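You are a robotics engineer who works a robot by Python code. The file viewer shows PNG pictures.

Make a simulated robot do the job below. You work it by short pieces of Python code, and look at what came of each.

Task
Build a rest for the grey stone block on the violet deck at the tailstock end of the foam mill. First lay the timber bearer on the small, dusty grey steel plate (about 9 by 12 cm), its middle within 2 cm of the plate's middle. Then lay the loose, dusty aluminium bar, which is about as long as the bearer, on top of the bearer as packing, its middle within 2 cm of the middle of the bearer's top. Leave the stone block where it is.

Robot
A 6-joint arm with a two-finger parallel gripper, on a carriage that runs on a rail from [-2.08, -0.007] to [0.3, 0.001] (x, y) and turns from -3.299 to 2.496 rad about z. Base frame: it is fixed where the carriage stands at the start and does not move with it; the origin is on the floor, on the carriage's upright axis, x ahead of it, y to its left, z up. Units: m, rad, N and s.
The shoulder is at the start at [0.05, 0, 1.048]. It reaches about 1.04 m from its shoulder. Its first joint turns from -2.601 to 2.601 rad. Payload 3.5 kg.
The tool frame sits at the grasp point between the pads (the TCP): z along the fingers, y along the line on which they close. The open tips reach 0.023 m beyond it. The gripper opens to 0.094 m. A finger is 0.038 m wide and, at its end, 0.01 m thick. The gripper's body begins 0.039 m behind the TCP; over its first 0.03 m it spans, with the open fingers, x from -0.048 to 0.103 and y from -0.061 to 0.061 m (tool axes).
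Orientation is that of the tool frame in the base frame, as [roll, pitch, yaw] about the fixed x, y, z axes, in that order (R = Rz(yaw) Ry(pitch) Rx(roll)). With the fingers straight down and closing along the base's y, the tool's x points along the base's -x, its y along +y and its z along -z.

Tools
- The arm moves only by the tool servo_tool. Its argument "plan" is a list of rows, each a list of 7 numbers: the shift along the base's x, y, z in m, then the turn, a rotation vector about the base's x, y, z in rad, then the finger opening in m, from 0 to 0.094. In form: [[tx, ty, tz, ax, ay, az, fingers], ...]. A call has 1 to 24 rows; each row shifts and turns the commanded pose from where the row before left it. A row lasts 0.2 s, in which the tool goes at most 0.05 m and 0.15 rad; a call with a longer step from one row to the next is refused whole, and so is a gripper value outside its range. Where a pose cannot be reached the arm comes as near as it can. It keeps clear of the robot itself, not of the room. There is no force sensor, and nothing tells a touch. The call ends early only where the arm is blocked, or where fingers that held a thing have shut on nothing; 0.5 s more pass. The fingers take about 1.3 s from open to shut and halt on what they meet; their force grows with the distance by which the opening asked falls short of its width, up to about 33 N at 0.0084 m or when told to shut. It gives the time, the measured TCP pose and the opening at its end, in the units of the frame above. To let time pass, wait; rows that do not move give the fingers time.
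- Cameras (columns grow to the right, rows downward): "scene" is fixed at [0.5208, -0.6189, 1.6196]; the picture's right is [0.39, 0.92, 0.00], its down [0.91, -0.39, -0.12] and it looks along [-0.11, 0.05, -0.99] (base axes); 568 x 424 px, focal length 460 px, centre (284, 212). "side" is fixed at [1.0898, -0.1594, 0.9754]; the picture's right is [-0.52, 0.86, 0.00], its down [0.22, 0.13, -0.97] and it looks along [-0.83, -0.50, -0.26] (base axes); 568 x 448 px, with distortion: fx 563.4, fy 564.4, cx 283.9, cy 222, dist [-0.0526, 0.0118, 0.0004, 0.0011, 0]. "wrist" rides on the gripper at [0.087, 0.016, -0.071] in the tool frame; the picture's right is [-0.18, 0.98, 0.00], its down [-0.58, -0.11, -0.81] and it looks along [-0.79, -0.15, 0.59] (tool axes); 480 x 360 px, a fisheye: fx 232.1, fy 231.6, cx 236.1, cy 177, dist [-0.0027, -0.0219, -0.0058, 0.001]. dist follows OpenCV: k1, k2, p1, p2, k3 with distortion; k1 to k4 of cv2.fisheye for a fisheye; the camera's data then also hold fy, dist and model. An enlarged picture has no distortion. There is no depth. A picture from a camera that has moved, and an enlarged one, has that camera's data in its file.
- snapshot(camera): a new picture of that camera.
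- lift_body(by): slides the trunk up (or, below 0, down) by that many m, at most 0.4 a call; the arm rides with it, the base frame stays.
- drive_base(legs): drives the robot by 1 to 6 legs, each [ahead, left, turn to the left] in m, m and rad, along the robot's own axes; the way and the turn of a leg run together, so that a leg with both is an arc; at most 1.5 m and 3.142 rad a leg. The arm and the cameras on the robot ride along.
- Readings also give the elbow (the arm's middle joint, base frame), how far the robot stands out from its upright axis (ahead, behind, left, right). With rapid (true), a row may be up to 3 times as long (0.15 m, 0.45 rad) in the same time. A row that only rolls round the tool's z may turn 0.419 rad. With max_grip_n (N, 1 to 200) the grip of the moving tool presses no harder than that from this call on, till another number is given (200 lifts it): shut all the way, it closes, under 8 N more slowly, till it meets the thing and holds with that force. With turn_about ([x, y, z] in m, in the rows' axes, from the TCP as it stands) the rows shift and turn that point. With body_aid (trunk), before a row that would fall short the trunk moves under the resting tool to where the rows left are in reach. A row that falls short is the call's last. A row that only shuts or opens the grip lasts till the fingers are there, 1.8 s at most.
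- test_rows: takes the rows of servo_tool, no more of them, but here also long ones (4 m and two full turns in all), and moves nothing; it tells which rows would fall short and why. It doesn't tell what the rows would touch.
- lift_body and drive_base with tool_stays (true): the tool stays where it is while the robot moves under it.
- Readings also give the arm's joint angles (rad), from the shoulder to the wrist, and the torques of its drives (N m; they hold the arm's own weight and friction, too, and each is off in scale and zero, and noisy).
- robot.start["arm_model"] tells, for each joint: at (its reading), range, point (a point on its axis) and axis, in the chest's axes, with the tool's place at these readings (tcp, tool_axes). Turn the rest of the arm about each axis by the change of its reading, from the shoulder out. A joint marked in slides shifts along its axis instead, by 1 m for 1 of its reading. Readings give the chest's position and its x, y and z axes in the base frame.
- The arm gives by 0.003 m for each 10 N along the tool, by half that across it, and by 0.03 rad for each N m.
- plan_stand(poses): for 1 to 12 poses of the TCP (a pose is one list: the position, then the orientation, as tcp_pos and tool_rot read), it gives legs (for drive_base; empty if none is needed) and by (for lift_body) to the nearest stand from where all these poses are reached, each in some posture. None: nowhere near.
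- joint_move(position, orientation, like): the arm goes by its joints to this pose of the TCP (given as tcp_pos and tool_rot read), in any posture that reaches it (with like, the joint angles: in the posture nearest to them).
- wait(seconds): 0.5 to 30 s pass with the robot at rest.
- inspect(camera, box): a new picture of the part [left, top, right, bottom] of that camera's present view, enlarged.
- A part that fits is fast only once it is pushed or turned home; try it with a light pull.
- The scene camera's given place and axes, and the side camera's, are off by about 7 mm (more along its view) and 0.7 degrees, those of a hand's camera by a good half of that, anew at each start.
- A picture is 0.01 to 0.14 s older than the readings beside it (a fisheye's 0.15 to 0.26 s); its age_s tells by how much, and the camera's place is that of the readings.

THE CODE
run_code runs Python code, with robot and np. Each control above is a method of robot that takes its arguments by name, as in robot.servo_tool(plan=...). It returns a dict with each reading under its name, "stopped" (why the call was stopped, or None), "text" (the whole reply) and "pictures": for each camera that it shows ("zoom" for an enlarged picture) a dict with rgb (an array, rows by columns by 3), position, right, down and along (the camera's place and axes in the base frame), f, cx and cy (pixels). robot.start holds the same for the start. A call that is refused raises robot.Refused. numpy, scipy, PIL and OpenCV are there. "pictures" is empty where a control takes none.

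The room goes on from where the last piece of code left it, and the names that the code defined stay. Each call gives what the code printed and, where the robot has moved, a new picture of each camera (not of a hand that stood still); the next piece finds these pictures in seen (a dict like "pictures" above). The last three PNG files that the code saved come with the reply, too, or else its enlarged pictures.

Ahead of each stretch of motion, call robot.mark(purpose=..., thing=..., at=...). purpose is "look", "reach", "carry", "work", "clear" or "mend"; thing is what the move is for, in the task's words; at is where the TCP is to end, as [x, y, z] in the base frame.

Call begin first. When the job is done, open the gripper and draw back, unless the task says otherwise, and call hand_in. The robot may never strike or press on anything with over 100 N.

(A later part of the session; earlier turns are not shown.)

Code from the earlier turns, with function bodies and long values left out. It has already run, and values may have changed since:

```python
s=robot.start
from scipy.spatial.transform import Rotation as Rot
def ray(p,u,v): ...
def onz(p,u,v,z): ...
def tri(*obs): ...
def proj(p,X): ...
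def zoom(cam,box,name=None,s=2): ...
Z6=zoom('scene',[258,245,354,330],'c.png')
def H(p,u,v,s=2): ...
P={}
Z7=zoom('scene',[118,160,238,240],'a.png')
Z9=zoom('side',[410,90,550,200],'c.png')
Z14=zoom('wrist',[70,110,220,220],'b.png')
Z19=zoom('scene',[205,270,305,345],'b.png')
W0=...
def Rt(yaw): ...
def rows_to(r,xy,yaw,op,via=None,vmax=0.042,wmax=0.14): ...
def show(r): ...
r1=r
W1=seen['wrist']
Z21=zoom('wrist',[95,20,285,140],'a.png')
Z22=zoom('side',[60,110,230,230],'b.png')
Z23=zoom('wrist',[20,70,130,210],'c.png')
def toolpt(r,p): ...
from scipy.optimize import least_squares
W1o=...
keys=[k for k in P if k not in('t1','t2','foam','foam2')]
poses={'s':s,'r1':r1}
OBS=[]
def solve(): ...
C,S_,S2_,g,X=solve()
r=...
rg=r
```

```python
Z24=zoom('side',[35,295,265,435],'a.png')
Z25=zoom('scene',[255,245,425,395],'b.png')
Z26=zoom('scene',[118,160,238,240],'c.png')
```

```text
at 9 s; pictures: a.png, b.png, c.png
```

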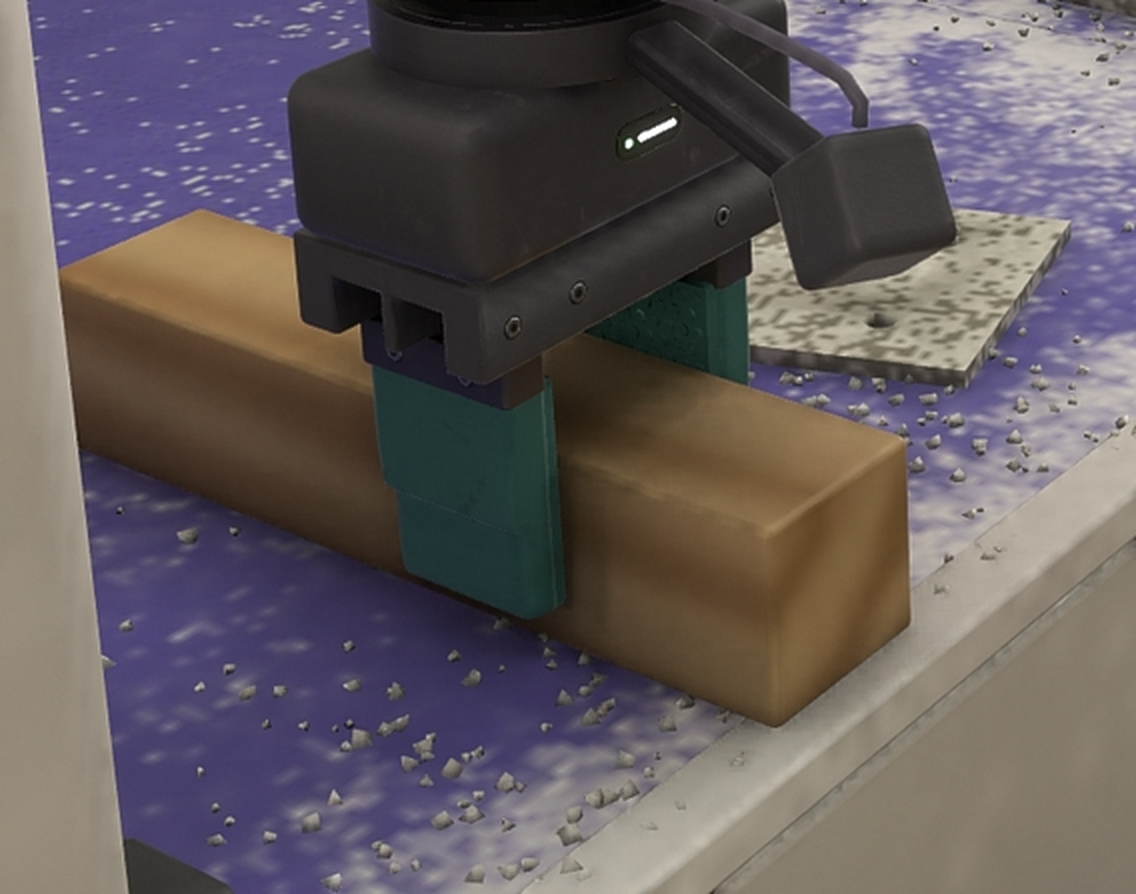

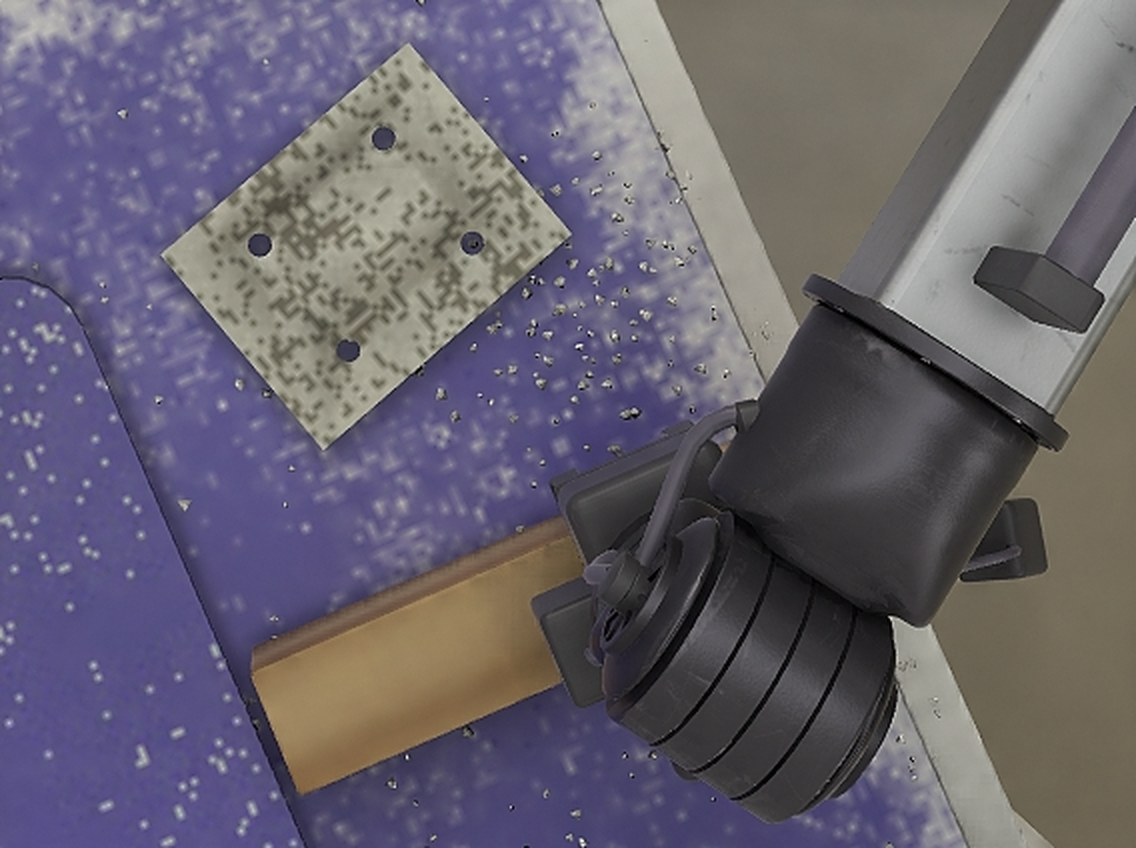

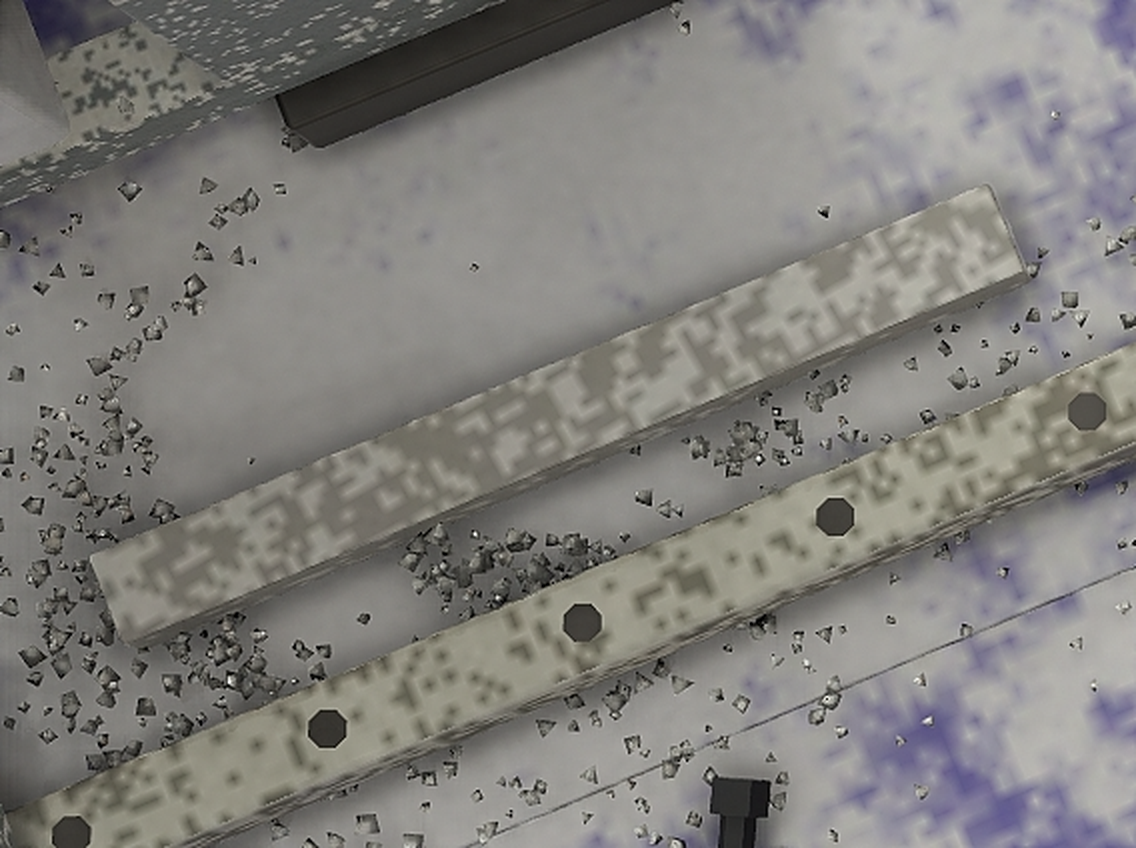

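```python
def cor(p,cam,r=None):
    c=C[cam]; t,w=c[:3],c[3:]
    if cam=='wrist':
        R=Rot.from_euler('xyz',r['tool_rot']); t,w=R.apply(t),R.apply(w)
    q=dict(p); q['position']=p['position']+t
    for k in('right','down','along'): q[k]=Rot.from_rotvec(w).apply(p[k])
    return q
a,b=cor(Z24,'side'),cor(Z25,'scene')
print(tri(H(a,196,208),H(b,252,674)))
cs=np.array([onz(*H(a,905,437),.694),onz(*H(a,770,535),.694),onz(*H(b,301,794),.694),onz(*H(b,252,674),.694)])
print(cs,cs.mean(0)); off=cs.mean(0)-np.array(rg['tcp_pos']); print('offset',off)
pl=np.array([onz(*H(b,*uv),.6547) for uv in[(409,42),(572,234),(324,451),(161,255)]]);plc=pl.mean(0);print(pl,plc)
print('mat',[onz(*H(cor(Z19,'scene'),*uv),0.657) for uv in[(532,325),(560,372),(660,605),(764,847)]])
```

```text
(array([ 0.6917, -0.6962,  0.6941]), [0.0005699582713505681, 0.0005699582713507678])
[[ 0.6899 -0.4787  0.694 ]
 [ 0.7341 -0.4773  0.694 ]
 [ 0.7344 -0.6957  0.694 ]
 [ 0.6912 -0.6959  0.694 ]] [ 0.7124 -0.5869  0.694 ]
offset [-0.0009 -0.0337  0.0081]
[[ 0.5122 -0.5588  0.6547]
 [ 0.5995 -0.5312  0.6547]
 [ 0.6363 -0.645   0.6547]
 [ 0.5487 -0.6728  0.6547]] [ 0.5742 -0.6019  0.6547]
mat [array([ 0.5522, -0.7101,  0.657 ]), array([ 0.562 , -0.7085,  0.657 ]), array([ 0.6073, -0.7075,  0.657 ]), array([ 0.6539, -0.7064,  0.657 ])]
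at 9 s; pictures: none, as the robot has not moved
```

```python
tgt=np.array([plc[0],-0.594])-off[:2]
robot.mark(purpose='carry',thing='timber bearer',at=[float(tgt[0]),float(tgt[1]),0.689])
r=robot.lift_body(by=0.04); show(r)
if r['stopped'] is None and r['opening']>0.035:
    r=robot.servo_tool(plan=rows_to(r,tgt,np.pi/2,0.0,vmax=0.035)); show(r)
Z24=zoom('side',[100,260,310,390],'a.png')
Z25=zoom('scene',[230,225,400,355],'b.png')
```

```text
t: 10.2
tcp_pos: [0.7131, -0.552, 0.7252]
tool_rot: [-3.139, -0.006, 1.571]
opening: 0.0446
joint angles: [0.976, 0.0, 0.134, 0.134, 0.0, -1.574, 0.597]
joint torques: [-0.07, 0.02, 0.14, 0.09, -0.04, 0.03, 0.0]
elbow: [0.656, -0.4708, 0.8949]
trunk travel left (down, up): [-0.422, 0.548]
robot x, y, heading: [0.2866, 0.0, 0.003]
stands out: [0.477, 2.576, 0.22, 0.606]
chest position: [0.2865, 0.0013, 0.8974]
chest axes: [[1.0, 0.0017, -0.0001], [-0.0017, 1.0, 0.0001], [0.0001, -0.0001, 1.0]] | stopped: None
t: 12.5
tcp_pos: [0.5736, -0.5609, 0.7252]
tool_rot: [-3.139, 0.002, 1.573]
opening: 0.0446
joint angles: [1.171, 0.0, 0.105, 0.105, -0.003, -1.571, 0.4]
joint torques: [0.13, 0.04, -0.18, -0.25, -0.03, 0.05, -0.01]
elbow: [0.5362, -0.4667, 0.8979]
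joints allow a turn about the tool's z of: [2.618, -3.316]
trunk travel left (down, up): [-0.422, 0.548]
robot x, y, heading: [0.2866, 0.0, 0.003]
stands out: [0.336, 2.576, 0.22, 0.61]
chest position: [0.2864, 0.0013, 0.8976]
chest axes: [[1.0, 0.0017, 0.0], [-0.0017, 1.0, 0.0001], [0.0, -0.0001, 1.0]] | stopped: None
at 12 s; pictures: scene, wrist, side, a.png, b.png
```

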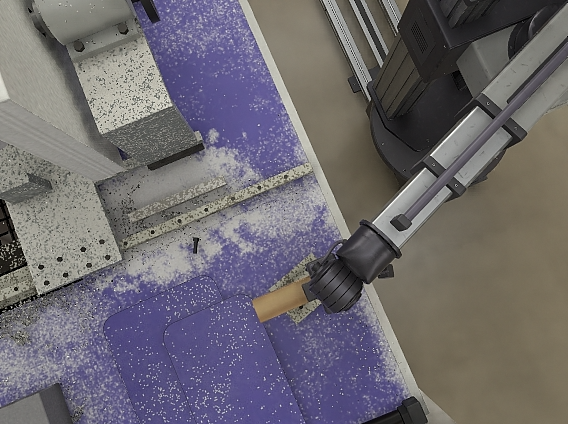

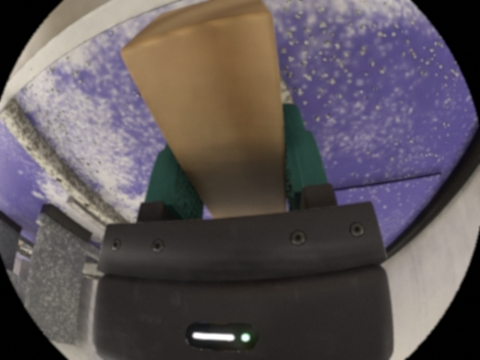

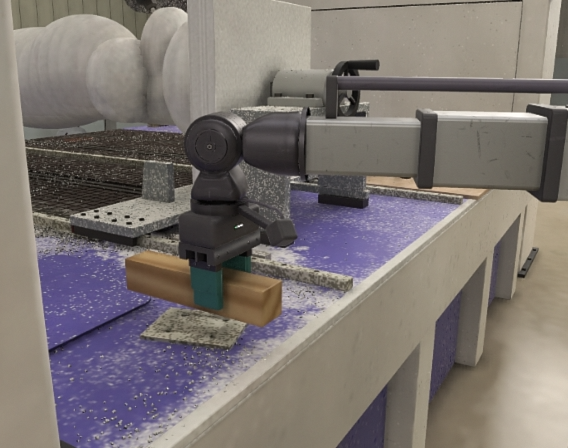

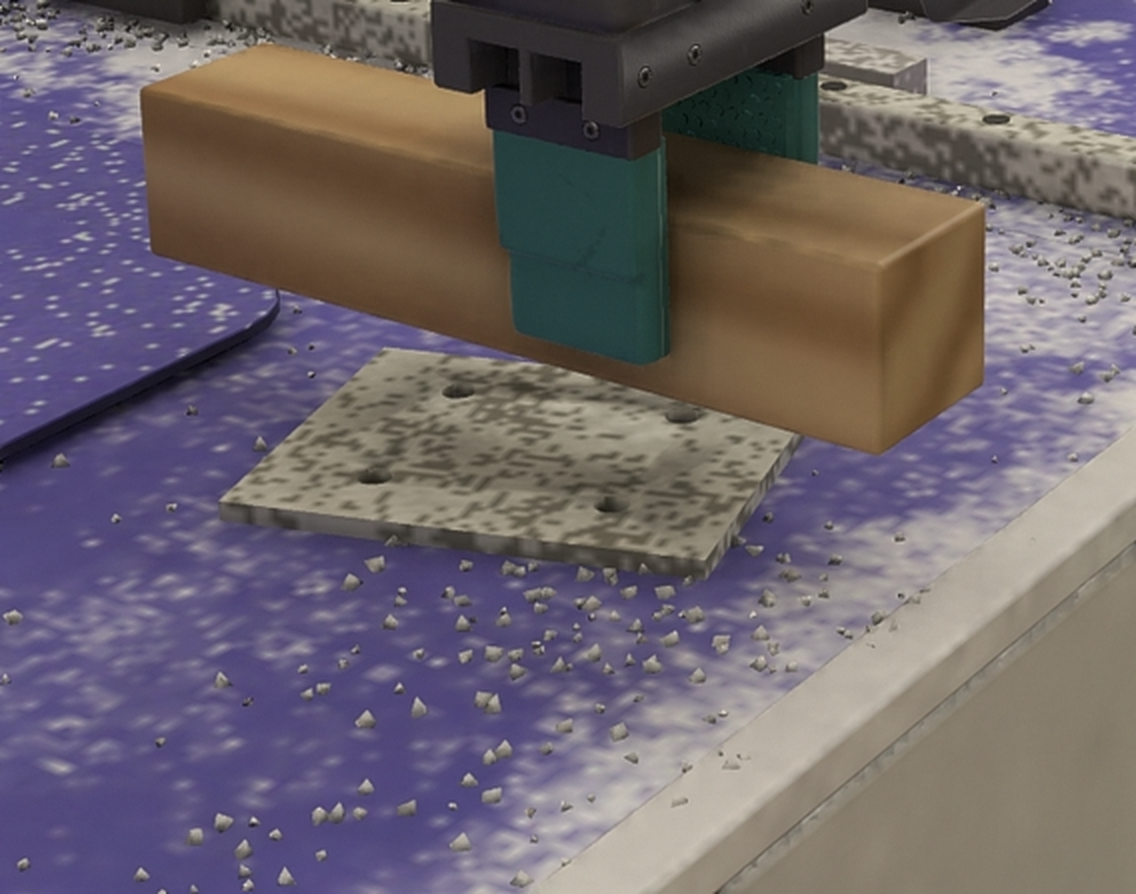

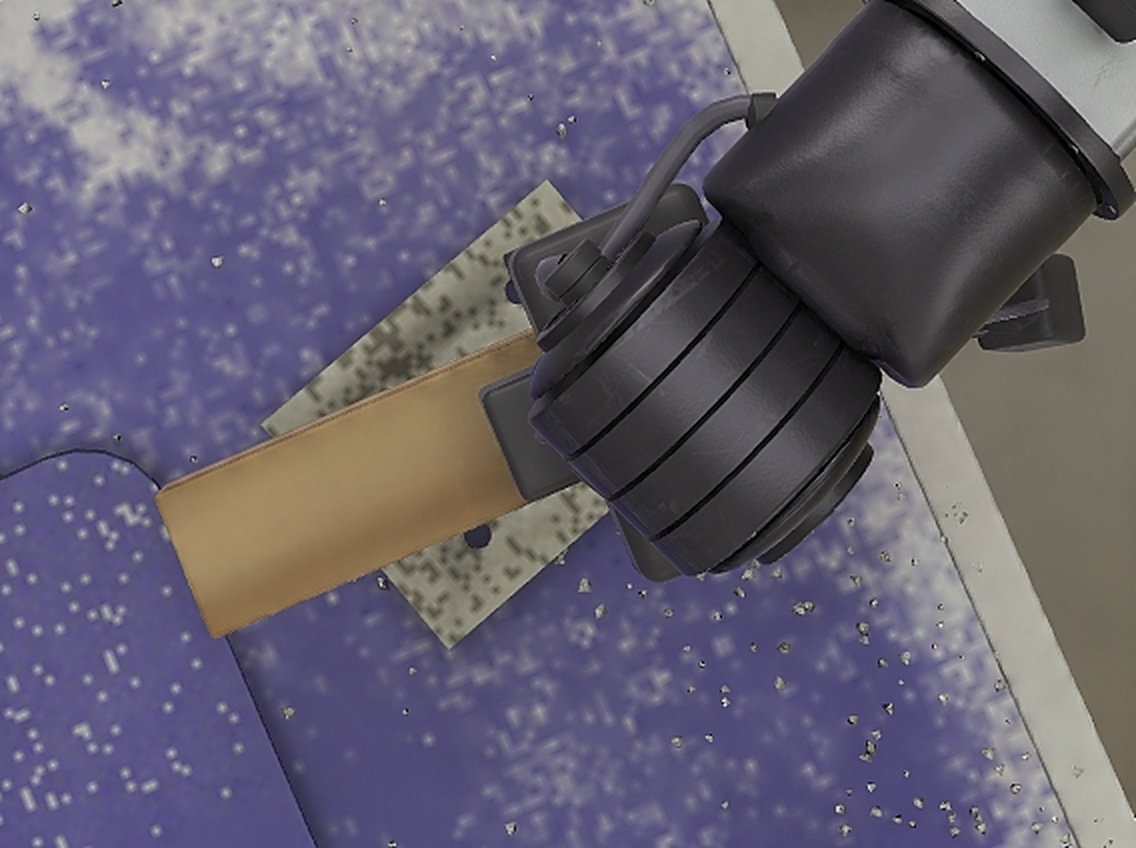

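```python
a,b=cor(Z24,'side'),cor(Z25,'scene')
f1=tri(H(a,140,90),H(b,214,639));f2=tri(H(a,262,43),H(b,155,495));print(f1,f2)
def onx(p,u,v,x):
    o,d=ray(p,u,v); return o+d*(x-o[0])/d[0]
for uv in[(140,90),(151,254),(881,266),(881,455)]: print(onx(*H(a,*uv),f1[0][0]))
for uv in[(986,203),(984,383)]: print(onx(*H(a,*uv),f2[0][0]))
print('plate',tri(H(a,219,501),H(b,450,650)))
```

```text
(array([ 0.5974, -0.704 ,  0.734 ]), [0.0002790792303419516, 0.00027907923034189205]) (array([ 0.5536, -0.7049,  0.734 ]), [0.00049832001886016, 0.0004983200188600783])
[ 0.5974 -0.7036  0.734 ]
[ 0.5974 -0.7038  0.6907]
[ 0.5974 -0.485   0.7347]
[ 0.5974 -0.4851  0.6913]
[ 0.5536 -0.4859  0.7345]
[ 0.5536 -0.4861  0.6911]
plate (array([ 0.636 , -0.6446,  0.6548]), [0.0001059834681204942, 0.00010598346812053632])
at 12 s; pictures: none, as the robot has not moved
```

```python
sh=np.array([0.3365,0.001]);u=np.array(r['tcp_pos'][:2])-sh;Rr=np.linalg.norm(u);u/=Rr;nrm=np.array([u[1],-u[0]])
for nm,uv in dict(conn=(538,265),cable=(688,122),hous=(706,185),flange=(880,0),front=(580,510),clip=(750,95)).items():
    print(nm,[np.round([(onz(*H(b,*uv),z)[:2]-sh)@nrm,(onz(*H(b,*uv),z)[:2]-sh)@u-Rr],4) for z in(.86,.897,.93)])
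r=robot.lift_body(by=-0.036); show(r)
robot.mark(purpose='clear',thing='timber bearer',at=[0.574,-0.561,0.745])
r=robot.servo_tool(plan=[[0,0,0,0,0,0,0.066]]); show(r)
r=robot.lift_body(by=0.056); show(r)
Z27=zoom('side',[100,270,310,400],'a.png')
Z28=zoom('scene',[230,225,400,355],'b.png')
```

```text
conn [array([0.0458, 0.0039]), array([0.047 , 0.0053]), array([0.0481, 0.0066])]
cable [array([ 0.0437, -0.0483]), array([ 0.0451, -0.0443]), array([ 0.0463, -0.0408])]
hous [array([ 0.0296, -0.04  ]), array([ 0.0316, -0.0365]), array([ 0.0334, -0.0333])]
flange [array([ 0.0304, -0.1046]), array([ 0.0324, -0.0979]), array([ 0.0342, -0.0919])]
front [array([-0.0037,  0.04  ]), array([-0.0001,  0.0396]), array([0.0032, 0.0393])]
clip [array([ 0.0373, -0.0642]), array([ 0.0389, -0.0594]), array([ 0.0404, -0.0552])]
t: 13.5
tcp_pos: [0.573, -0.5603, 0.6894]
tool_rot: [-3.14, 0.002, 1.573]
opening: 0.0446
joint angles: [1.173, 0.0, 0.105, 0.105, -0.002, -1.571, 0.398]
joint torques: [-0.71, 0.04, -2.91, -3.16, -0.09, -0.19, 0.0]
elbow: [0.5329, -0.4694, 0.8623]
trunk travel left (down, up): [-0.386, 0.584]
robot x, y, heading: [0.2866, 0.0, 0.003]
stands out: [0.335, 2.576, 0.22, 0.611]
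chest position: [0.2856, 0.0003, 0.8608]
chest axes: [[1.0, 0.0017, 0.0002], [-0.0017, 1.0, -0.0004], [-0.0002, 0.0004, 1.0]] | stopped: None
t: 14.7
tcp_pos: [0.5744, -0.5604, 0.6877]
tool_rot: [-3.14, 0.002, 1.573]
opening: 0.0655
joint angles: [1.173, 0.0, 0.105, 0.105, -0.002, -1.571, 0.398]
joint torques: [0.0, 0.02, -0.04, -0.06, 0.01, -0.02, -0.02]
elbow: [0.5329, -0.4694, 0.8623]
joints allow a turn about the tool's z of: [2.618, -3.316]
trunk travel left (down, up): [-0.386, 0.584]
robot x, y, heading: [0.2866, 0.0, 0.003]
stands out: [0.335, 2.576, 0.22, 0.61]
chest position: [0.2862, 0.0006, 0.8597]
chest axes: [[1.0, 0.0017, 0.0], [-0.0017, 1.0, 0.0], [0.0, 0.0, 1.0]] | stopped: None
t: 15.8
tcp_pos: [0.574, -0.5605, 0.7459]
tool_rot: [-3.14, 0.002, 1.573]
opening: 0.0655
joint angles: [1.173, 0.0, 0.105, 0.105, -0.002, -1.571, 0.398]
joint torques: [-0.15, 0.0, 0.1, 0.03, -0.01, 0.0, 0.0]
elbow: [0.5366, -0.469, 0.9188]
trunk travel left (down, up): [-0.442, 0.528]
robot x, y, heading: [0.2866, 0.0, 0.003]
stands out: [0.335, 2.576, 0.22, 0.611]
chest position: [0.2867, 0.0001, 0.9172]
chest axes: [[1.0, 0.0017, 0.0], [-0.0017, 1.0, 0.0], [0.0, 0.0, 1.0]] | stopped: None
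at 16 s; pictures: scene, wrist, side, a.png, b.png
```

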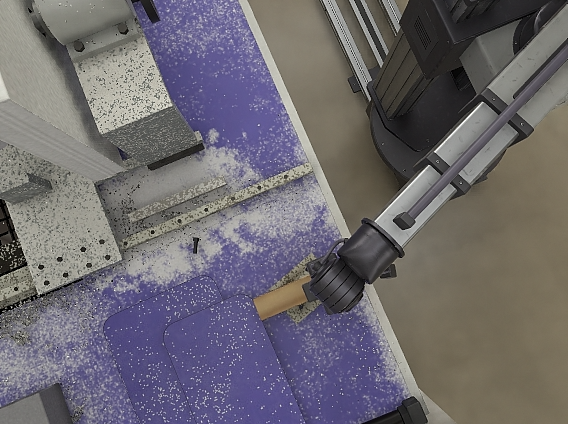

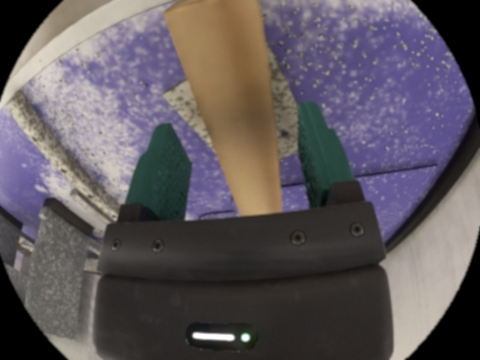

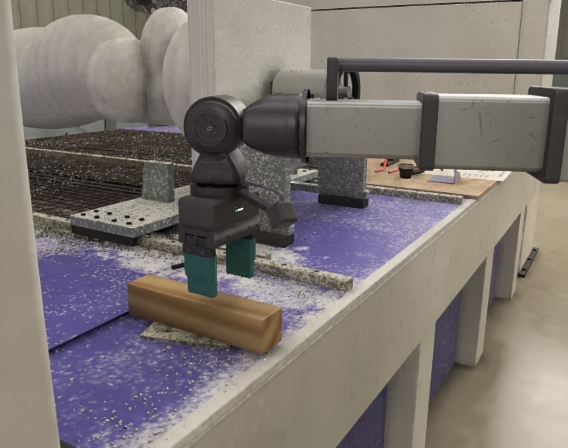

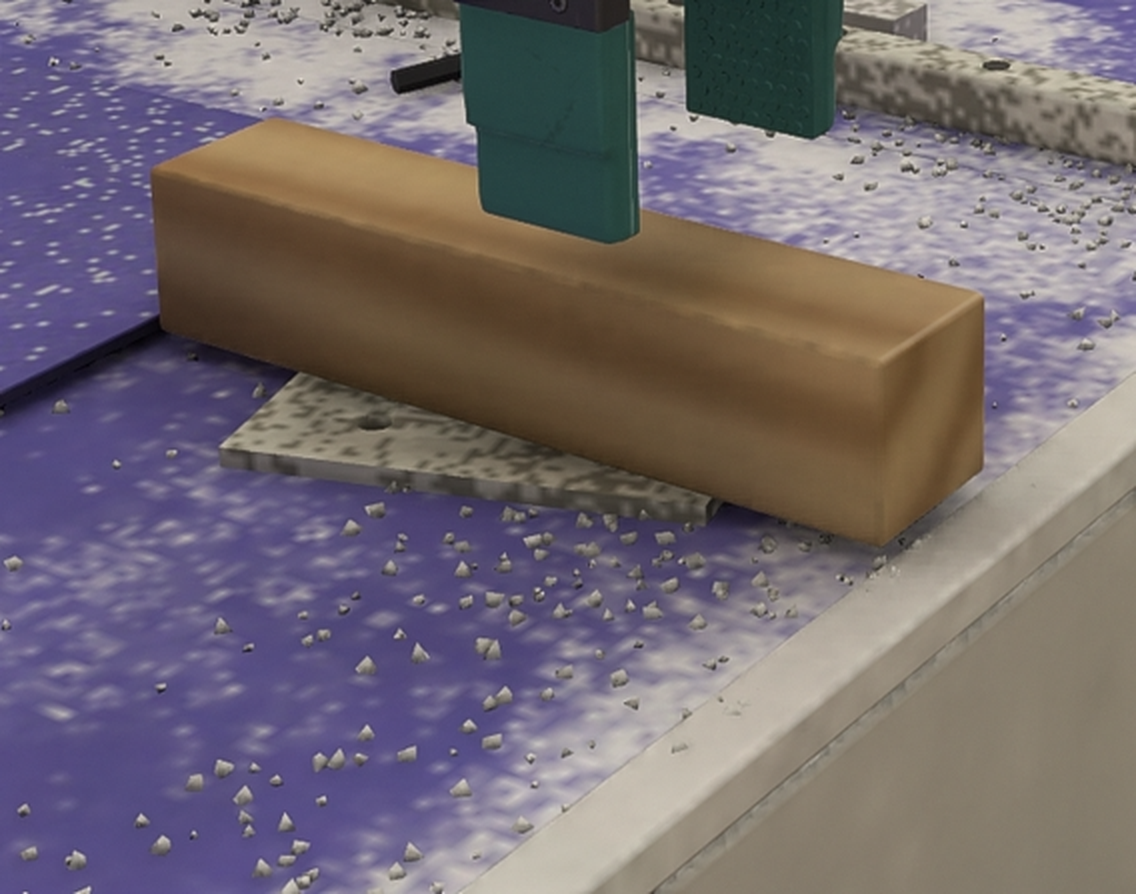

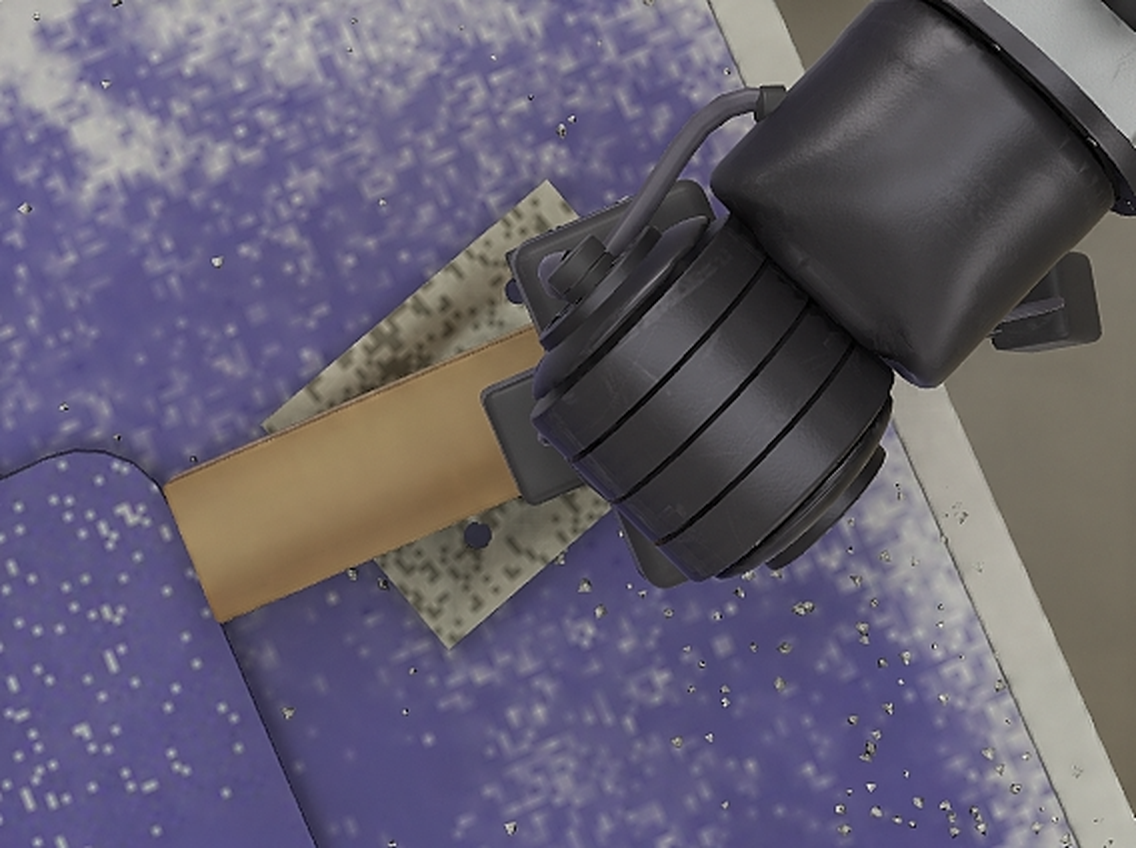

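```python
barc=np.mean([X[k] for k in('a1','a2','a3','a4')],0)
robot.mark(purpose='reach',thing='aluminium bar',at=[float(barc[0]),float(barc[1]),0.676])
plan=rows_to(r,barc,np.pi/2+0.004,0.037)
t=robot.test_rows(plan=plan); print(len(plan),t['text'])
if 'would fall short' not in t['text']:
    r=robot.servo_tool(plan=plan); show(r)
r2=r
Z29=zoom('wrist',[150,0,330,130],'a.png')
Z30=zoom('wrist',[170,100,320,225],'b.png')
Z31=zoom('side',[160,190,290,285],'c.png')
```

```text
10 every row is in reach
t: 18.2
tcp_pos: [0.2997, -0.777, 0.7458]
tool_rot: [3.141, 0.006, 1.572]
opening: 0.0365
joint angles: [1.62, 0.0, 0.188, 0.188, 0.0, -1.566, -0.049]
joint torques: [-0.13, 0.03, 0.0, -0.13, -0.1, 0.06, 0.04]
elbow: [0.3048, -0.6734, 0.9179]
joints allow a turn about the tool's z of: [2.967, -2.967]
trunk travel left (down, up): [-0.442, 0.528]
robot x, y, heading: [0.2866, 0.0, 0.003]
stands out: [0.224, 2.576, 0.22, 0.826]
chest position: [0.2867, 0.0002, 0.917]
chest axes: [[1.0, 0.0018, 0.0], [-0.0018, 1.0, -0.0001], [0.0, 0.0001, 1.0]] | stopped: None
at 18 s; pictures: scene, wrist, side, a.png, b.png, c.png
```

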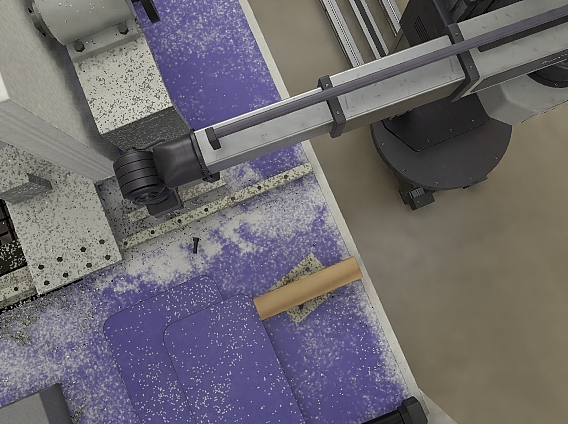

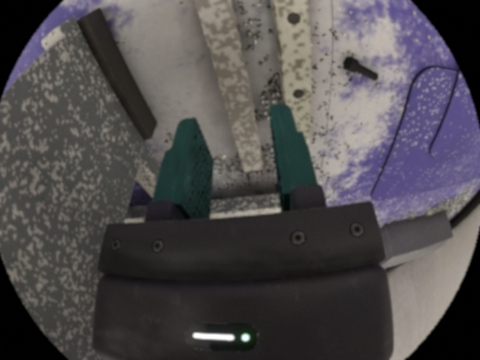

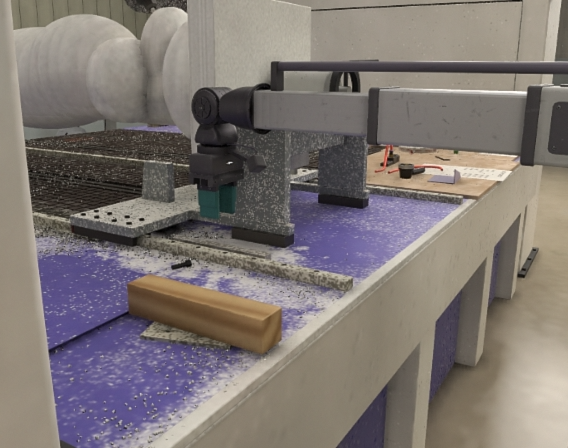

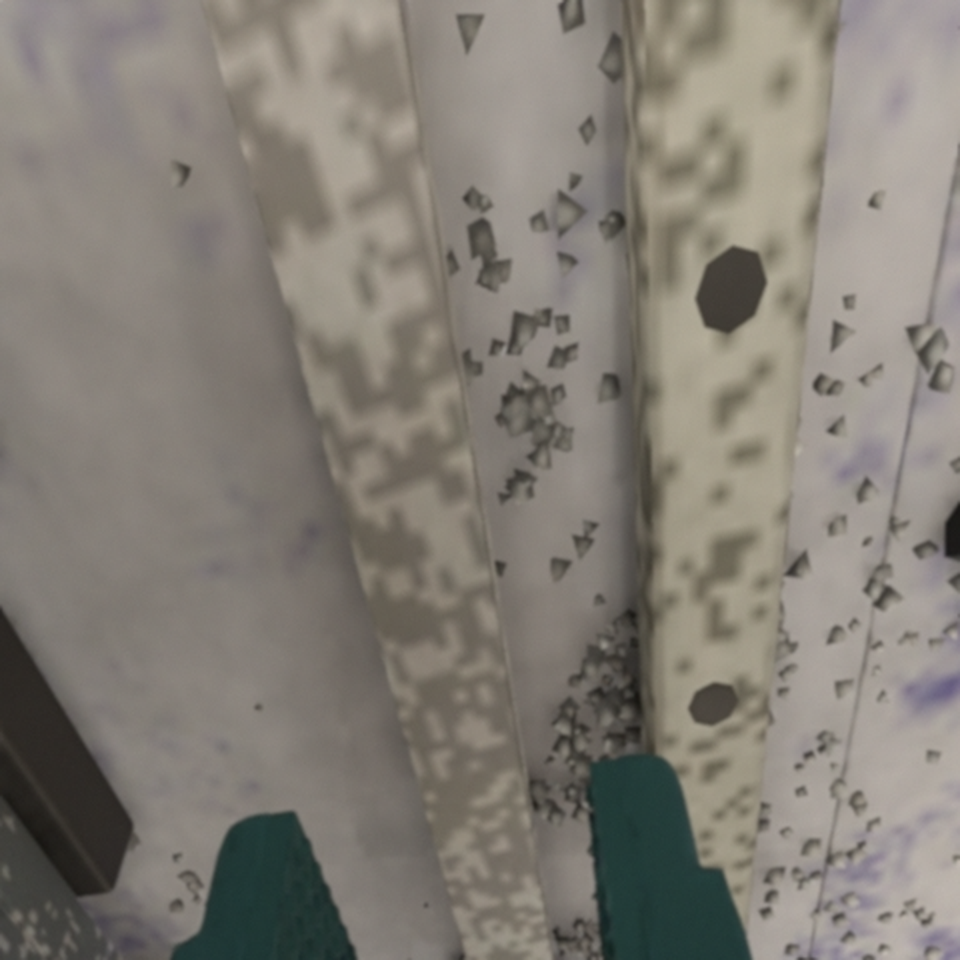

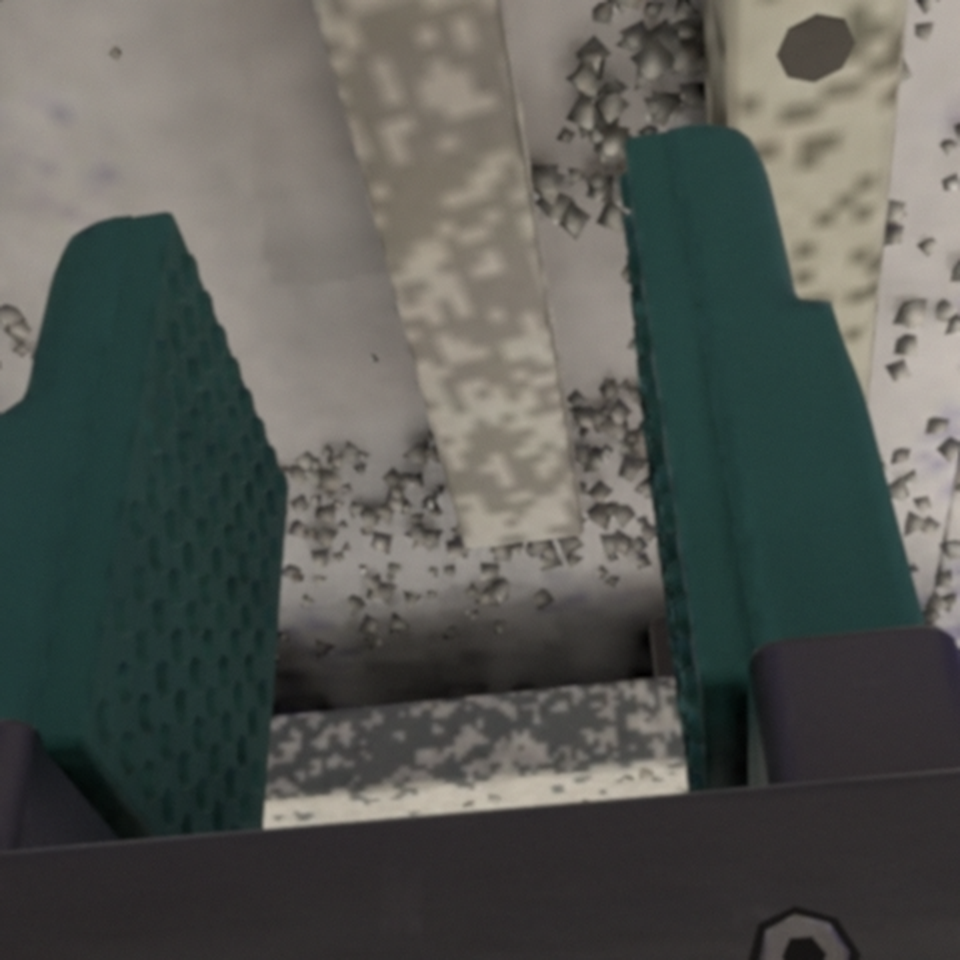

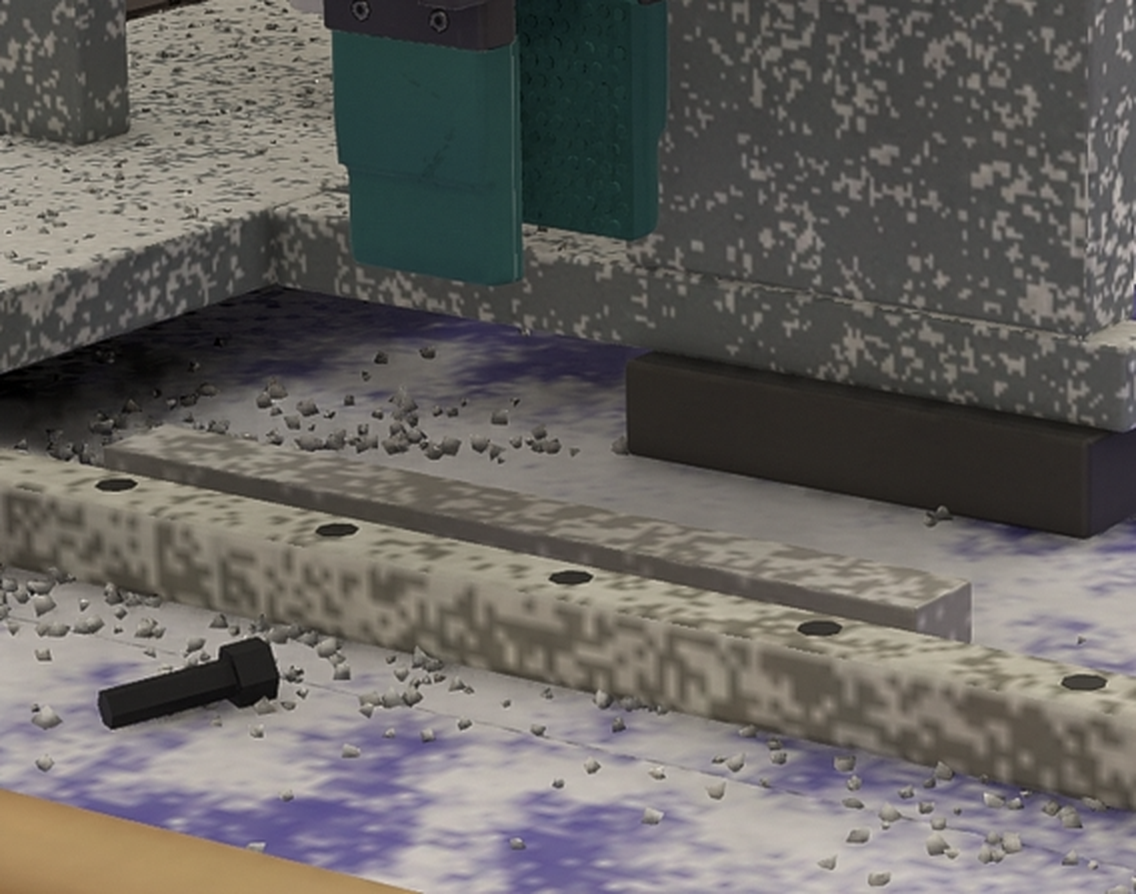

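```python
poses['r2']=r2
for k,o in {'r2':H(Z29,731,289),'r3':H(Z29,713,704),'a4':H(Z30,466,550),'a3':H(Z30,580,535),'foot':H(Z29,133,826)}.items(): OBS.append(('wrist','r2',k,o,.002))
for cam,k,o,sg in [('wrist',('tip',1,-1),H(Z30,171,212),.004),('wrist',('tip',-1,-1),H(Z30,287,482),.004),('wrist',('tip',1,1),H(Z30,626,139),.004),('side',('tip',1,1),H(Z31,523,278),.001),('side',('tip',1,-1),H(Z31,633,240),.001)]:
    OBS.append((cam,'r2',k,o,sg))
C,S_,S2_,g,X=solve()
print(C,g,S_)
for k in ['a1','a2','a3','a4','r2','r3','foot','t3','pl_a','pl_c','b1b']: print(k,X[k])
w=cor(Z29,'wrist',r2)
print([onz(*H(w,*uv),X['a1'][2]) for uv in[(203,0),(398,0),(400,715),(515,715)]],[onz(*H(w,*uv),X['r2'][2]) for uv in[(642,0),(657,715)]])
print('chip',tri(H(w,181,174),H(cor(Z31,'side'),937,517)),tri(H(w,258,707),H(cor(Z7,'scene'),475,267)))
Z32=zoom('scene',[240,235,380,335],'a.png')
Z33=zoom('side',[110,260,300,370],'b.png')
```

```text
cost 33.29011587132072 397
{'scene': array([ 0.0008,  0.0004,  0.0008, -0.008 ,  0.0034,  0.0052]), 'side': array([ 0.0046,  0.001 , -0.0006,  0.005 ,  0.005 , -0.0005]), 'wrist': array([ 0.0006, -0.0012,  0.0007,  0.0028,  0.0015,  0.0064])} [ 0.0182  0.0261  0.0392  0.0215 -0.0479] {'s': array([ 0.0002,  0.0002,  0.0005, -0.0005, -0.0001,  0.0003]), 'r1': array([-0.0003, -0.    ,  0.    , -0.0001,  0.0004, -0.0003]), 'r2': array([ 0.0006,  0.0003, -0.0005,  0.0001, -0.0001, -0.0002])}
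a1 [ 0.2863 -0.6711  0.6625]
a2 [ 0.3074 -0.6709  0.6626]
a3 [ 0.308  -0.8866  0.6627]
a4 [ 0.2871 -0.887   0.6627]
r2 [ 0.344  -0.7298  0.6694]
r3 [ 0.3443 -0.7897  0.6694]
foot [ 0.2166 -0.8099  0.6509]
t3 [ 0.2148 -0.6854  0.6515]
pl_a [ 0.5109 -0.5601  0.6542]
pl_c [ 0.635  -0.6463  0.6541]
b1b [ 0.6883 -0.4484  0.6497]
[array([ 0.2861, -0.6951,  0.6625]), array([ 0.3073, -0.6991,  0.6625]), array([ 0.2866, -0.7857,  0.6625]), array([ 0.3083, -0.7897,  0.6625])] [array([ 0.333 , -0.7034,  0.6694]), array([ 0.3341, -0.7899,  0.6694])]
chip (array([ 0.2738, -0.699 ,  0.6683]), [0.009531528141418513, 0.009531528141418428]) (array([ 0.2559, -0.7865,  0.6501]), [4.793793245552785e-05, 4.793793245564806e-05])
at 18 s; pictures: a.png, b.png
```

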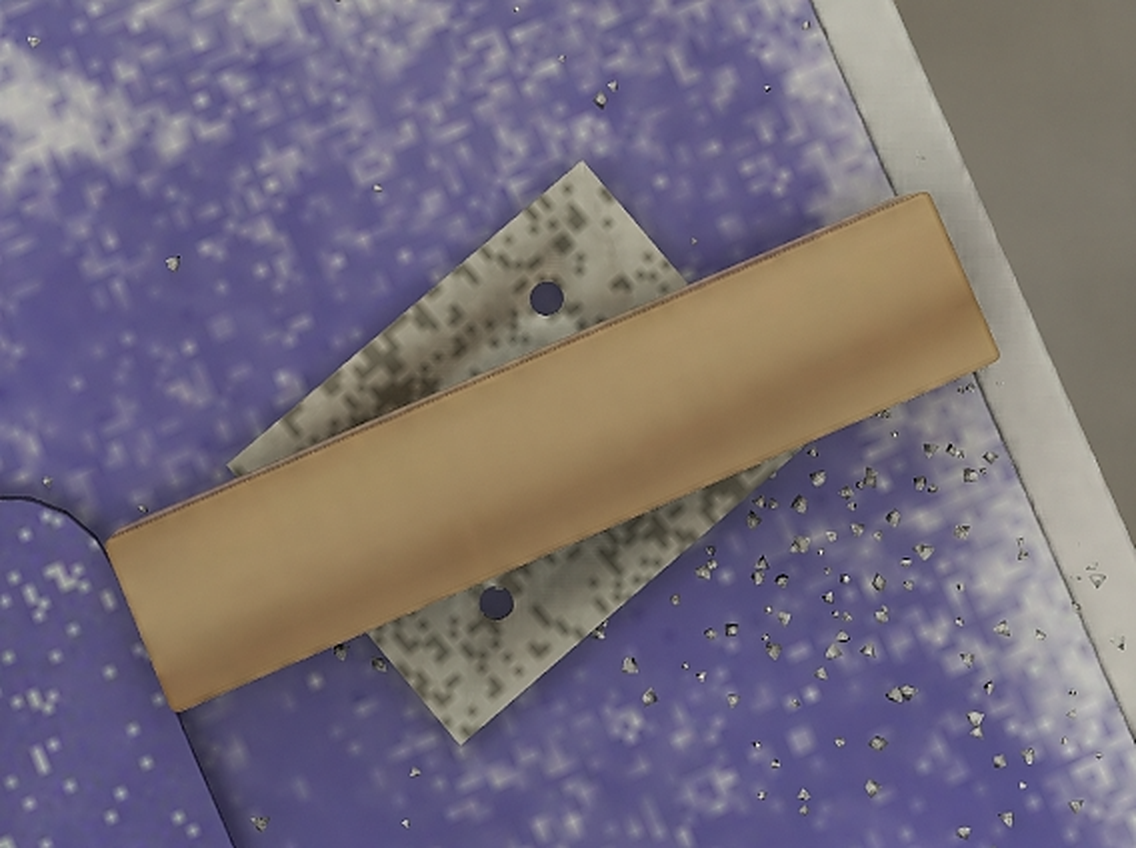

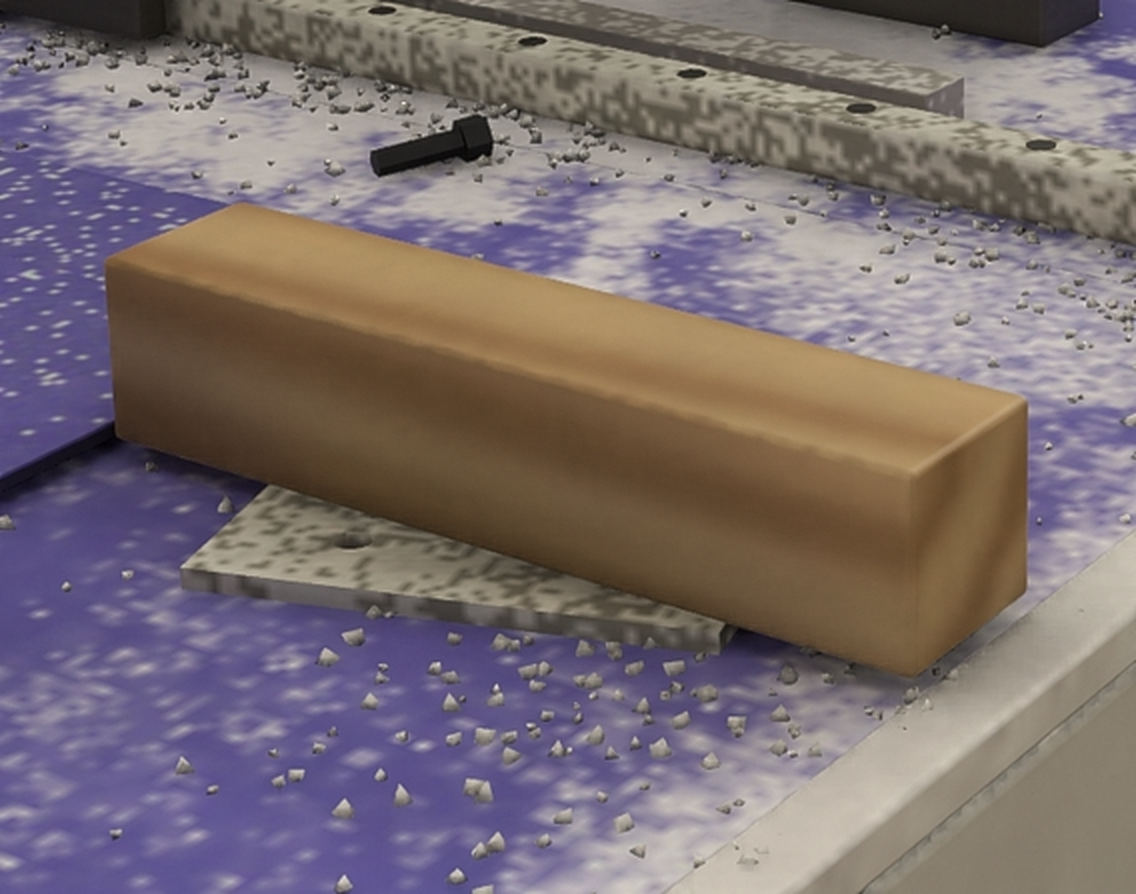

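```python
a,b=cor(Z33,'side'),cor(Z32,'scene')
bt=np.array([tri(H(b,*p),H(a,*q))[0] for p,q in[((928,192),(1029,398)),((1001,358),(915,475)),((176,714),(105,262)),((105,545),(241,201))]]);btc=bt.mean(0)
plc=np.mean([X[k] for k in('pl_a','pl_b','pl_c','pl_d')],0);print(bt,btc,plc)
robot.mark(purpose='reach',thing='aluminium bar',at=[0.298,-0.778,0.676])
r=robot.lift_body(by=-0.0692); show(r)
Z34=zoom('side',[160,190,290,285],'c.png')
```

```text
[[ 0.5512 -0.4875  0.6986]
 [ 0.5949 -0.4871  0.6986]
 [ 0.5961 -0.7058  0.698 ]
 [ 0.5522 -0.7064  0.6988]] [ 0.5736 -0.5967  0.6985] [ 0.5729 -0.6033  0.6541]
t: 19.3
tcp_pos: [0.3002, -0.7772, 0.6728]
tool_rot: [-3.14, 0.006, 1.571]
opening: 0.0365
joint angles: [1.62, 0.0, 0.188, 0.188, -0.002, -1.564, -0.049]
joint torques: [-0.15, 0.01, -0.17, -0.2, -0.01, -0.01, 0.0]
elbow: [0.3069, -0.6771, 0.8462]
trunk travel left (down, up): [-0.372, 0.598]
robot x, y, heading: [0.2866, 0.0, 0.003]
stands out: [0.224, 2.576, 0.22, 0.826]
chest position: [0.2868, 0.0003, 0.8462]
chest axes: [[1.0, 0.0017, 0.0], [-0.0017, 1.0, 0.0001], [0.0, -0.0001, 1.0]] | stopped: None
at 19 s; pictures: scene, wrist, side, c.png
```

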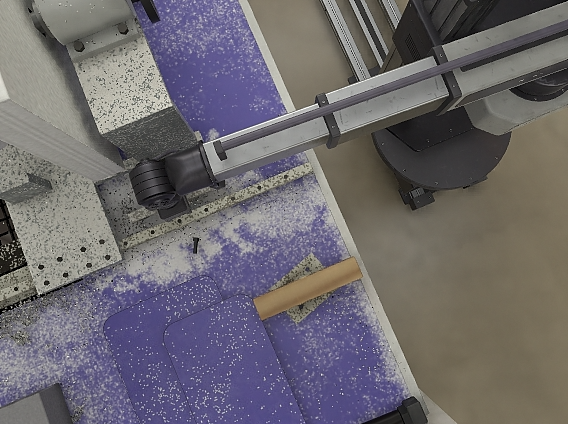

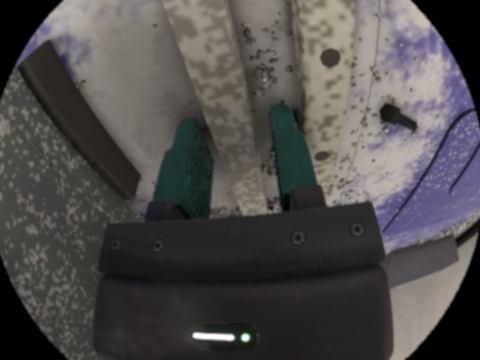

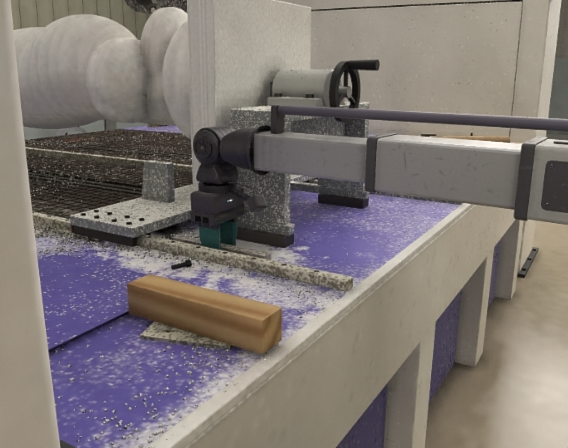

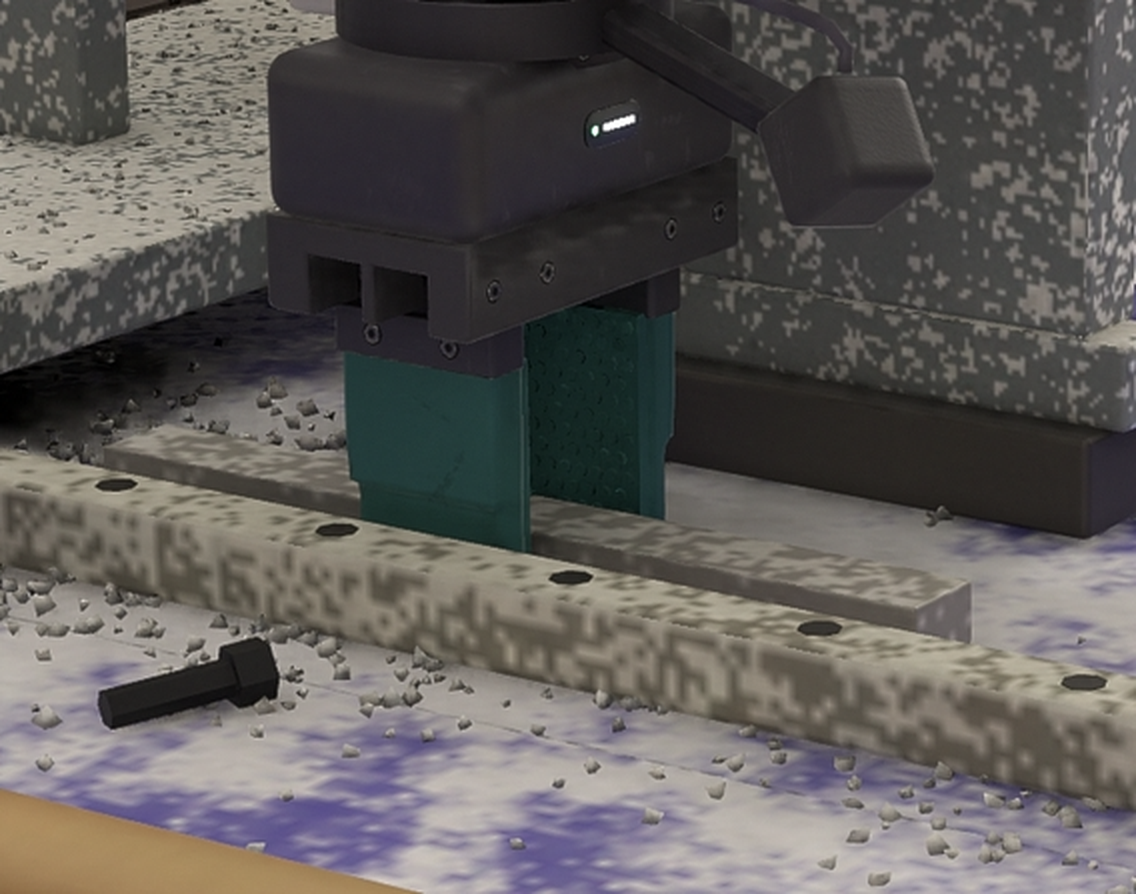

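```python
r=robot.servo_tool(plan=[[-0.002,0,0,0,0,0,0.0],[0,0,0,0,0,0,0.0]]); show(r); rg2=r
if 0.015<r['opening']<0.025:
    robot.mark(purpose='carry',thing='aluminium bar',at=[float(btc[0]),float(btc[1]+0.002),0.723])
    r=robot.lift_body(by=0.078); show(r)
Z34=zoom('side',[160,190,290,285],'c.png')
```

```text
t: 20.1
tcp_pos: [0.2981, -0.7774, 0.6752]
tool_rot: [-3.141, 0.006, 1.571]
opening: 0.0217
joint angles: [1.621, 0.0, 0.188, 0.188, 0.0, -1.564, -0.051]
joint torques: [0.15, -0.01, -0.16, -0.24, -0.04, -0.03, 0.0]
elbow: [0.3048, -0.6784, 0.8486]
joints allow a turn about the tool's z of: [2.967, -2.967]
trunk travel left (down, up): [-0.372, 0.598]
robot x, y, heading: [0.2866, 0.0, 0.003]
stands out: [0.224, 2.576, 0.22, 0.827]
chest position: [0.2862, 0.001, 0.8477]
chest axes: [[1.0, 0.0018, 0.0], [-0.0018, 1.0, 0.0], [0.0, 0.0, 1.0]] | stopped: None
t: 21.6
tcp_pos: [0.2979, -0.777, 0.7536]
tool_rot: [-3.14, 0.006, 1.572]
opening: 0.0213
joint angles: [1.621, 0.0, 0.188, 0.188, -0.002, -1.564, -0.051]
joint torques: [0.16, 0.03, -0.16, -0.25, 0.0, 0.0, 0.0]
elbow: [0.3037, -0.679, 0.9256]
trunk travel left (down, up): [-0.45, 0.52]
robot x, y, heading: [0.2866, 0.0, 0.003]
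stands out: [0.224, 2.576, 0.22, 0.827]
chest position: [0.2859, 0.0002, 0.9254]
chest axes: [[1.0, 0.0017, 0.0], [-0.0017, 1.0, 0.0001], [0.0, -0.0001, 1.0]] | stopped: None
at 22 s; pictures: scene, wrist, side, c.png
```

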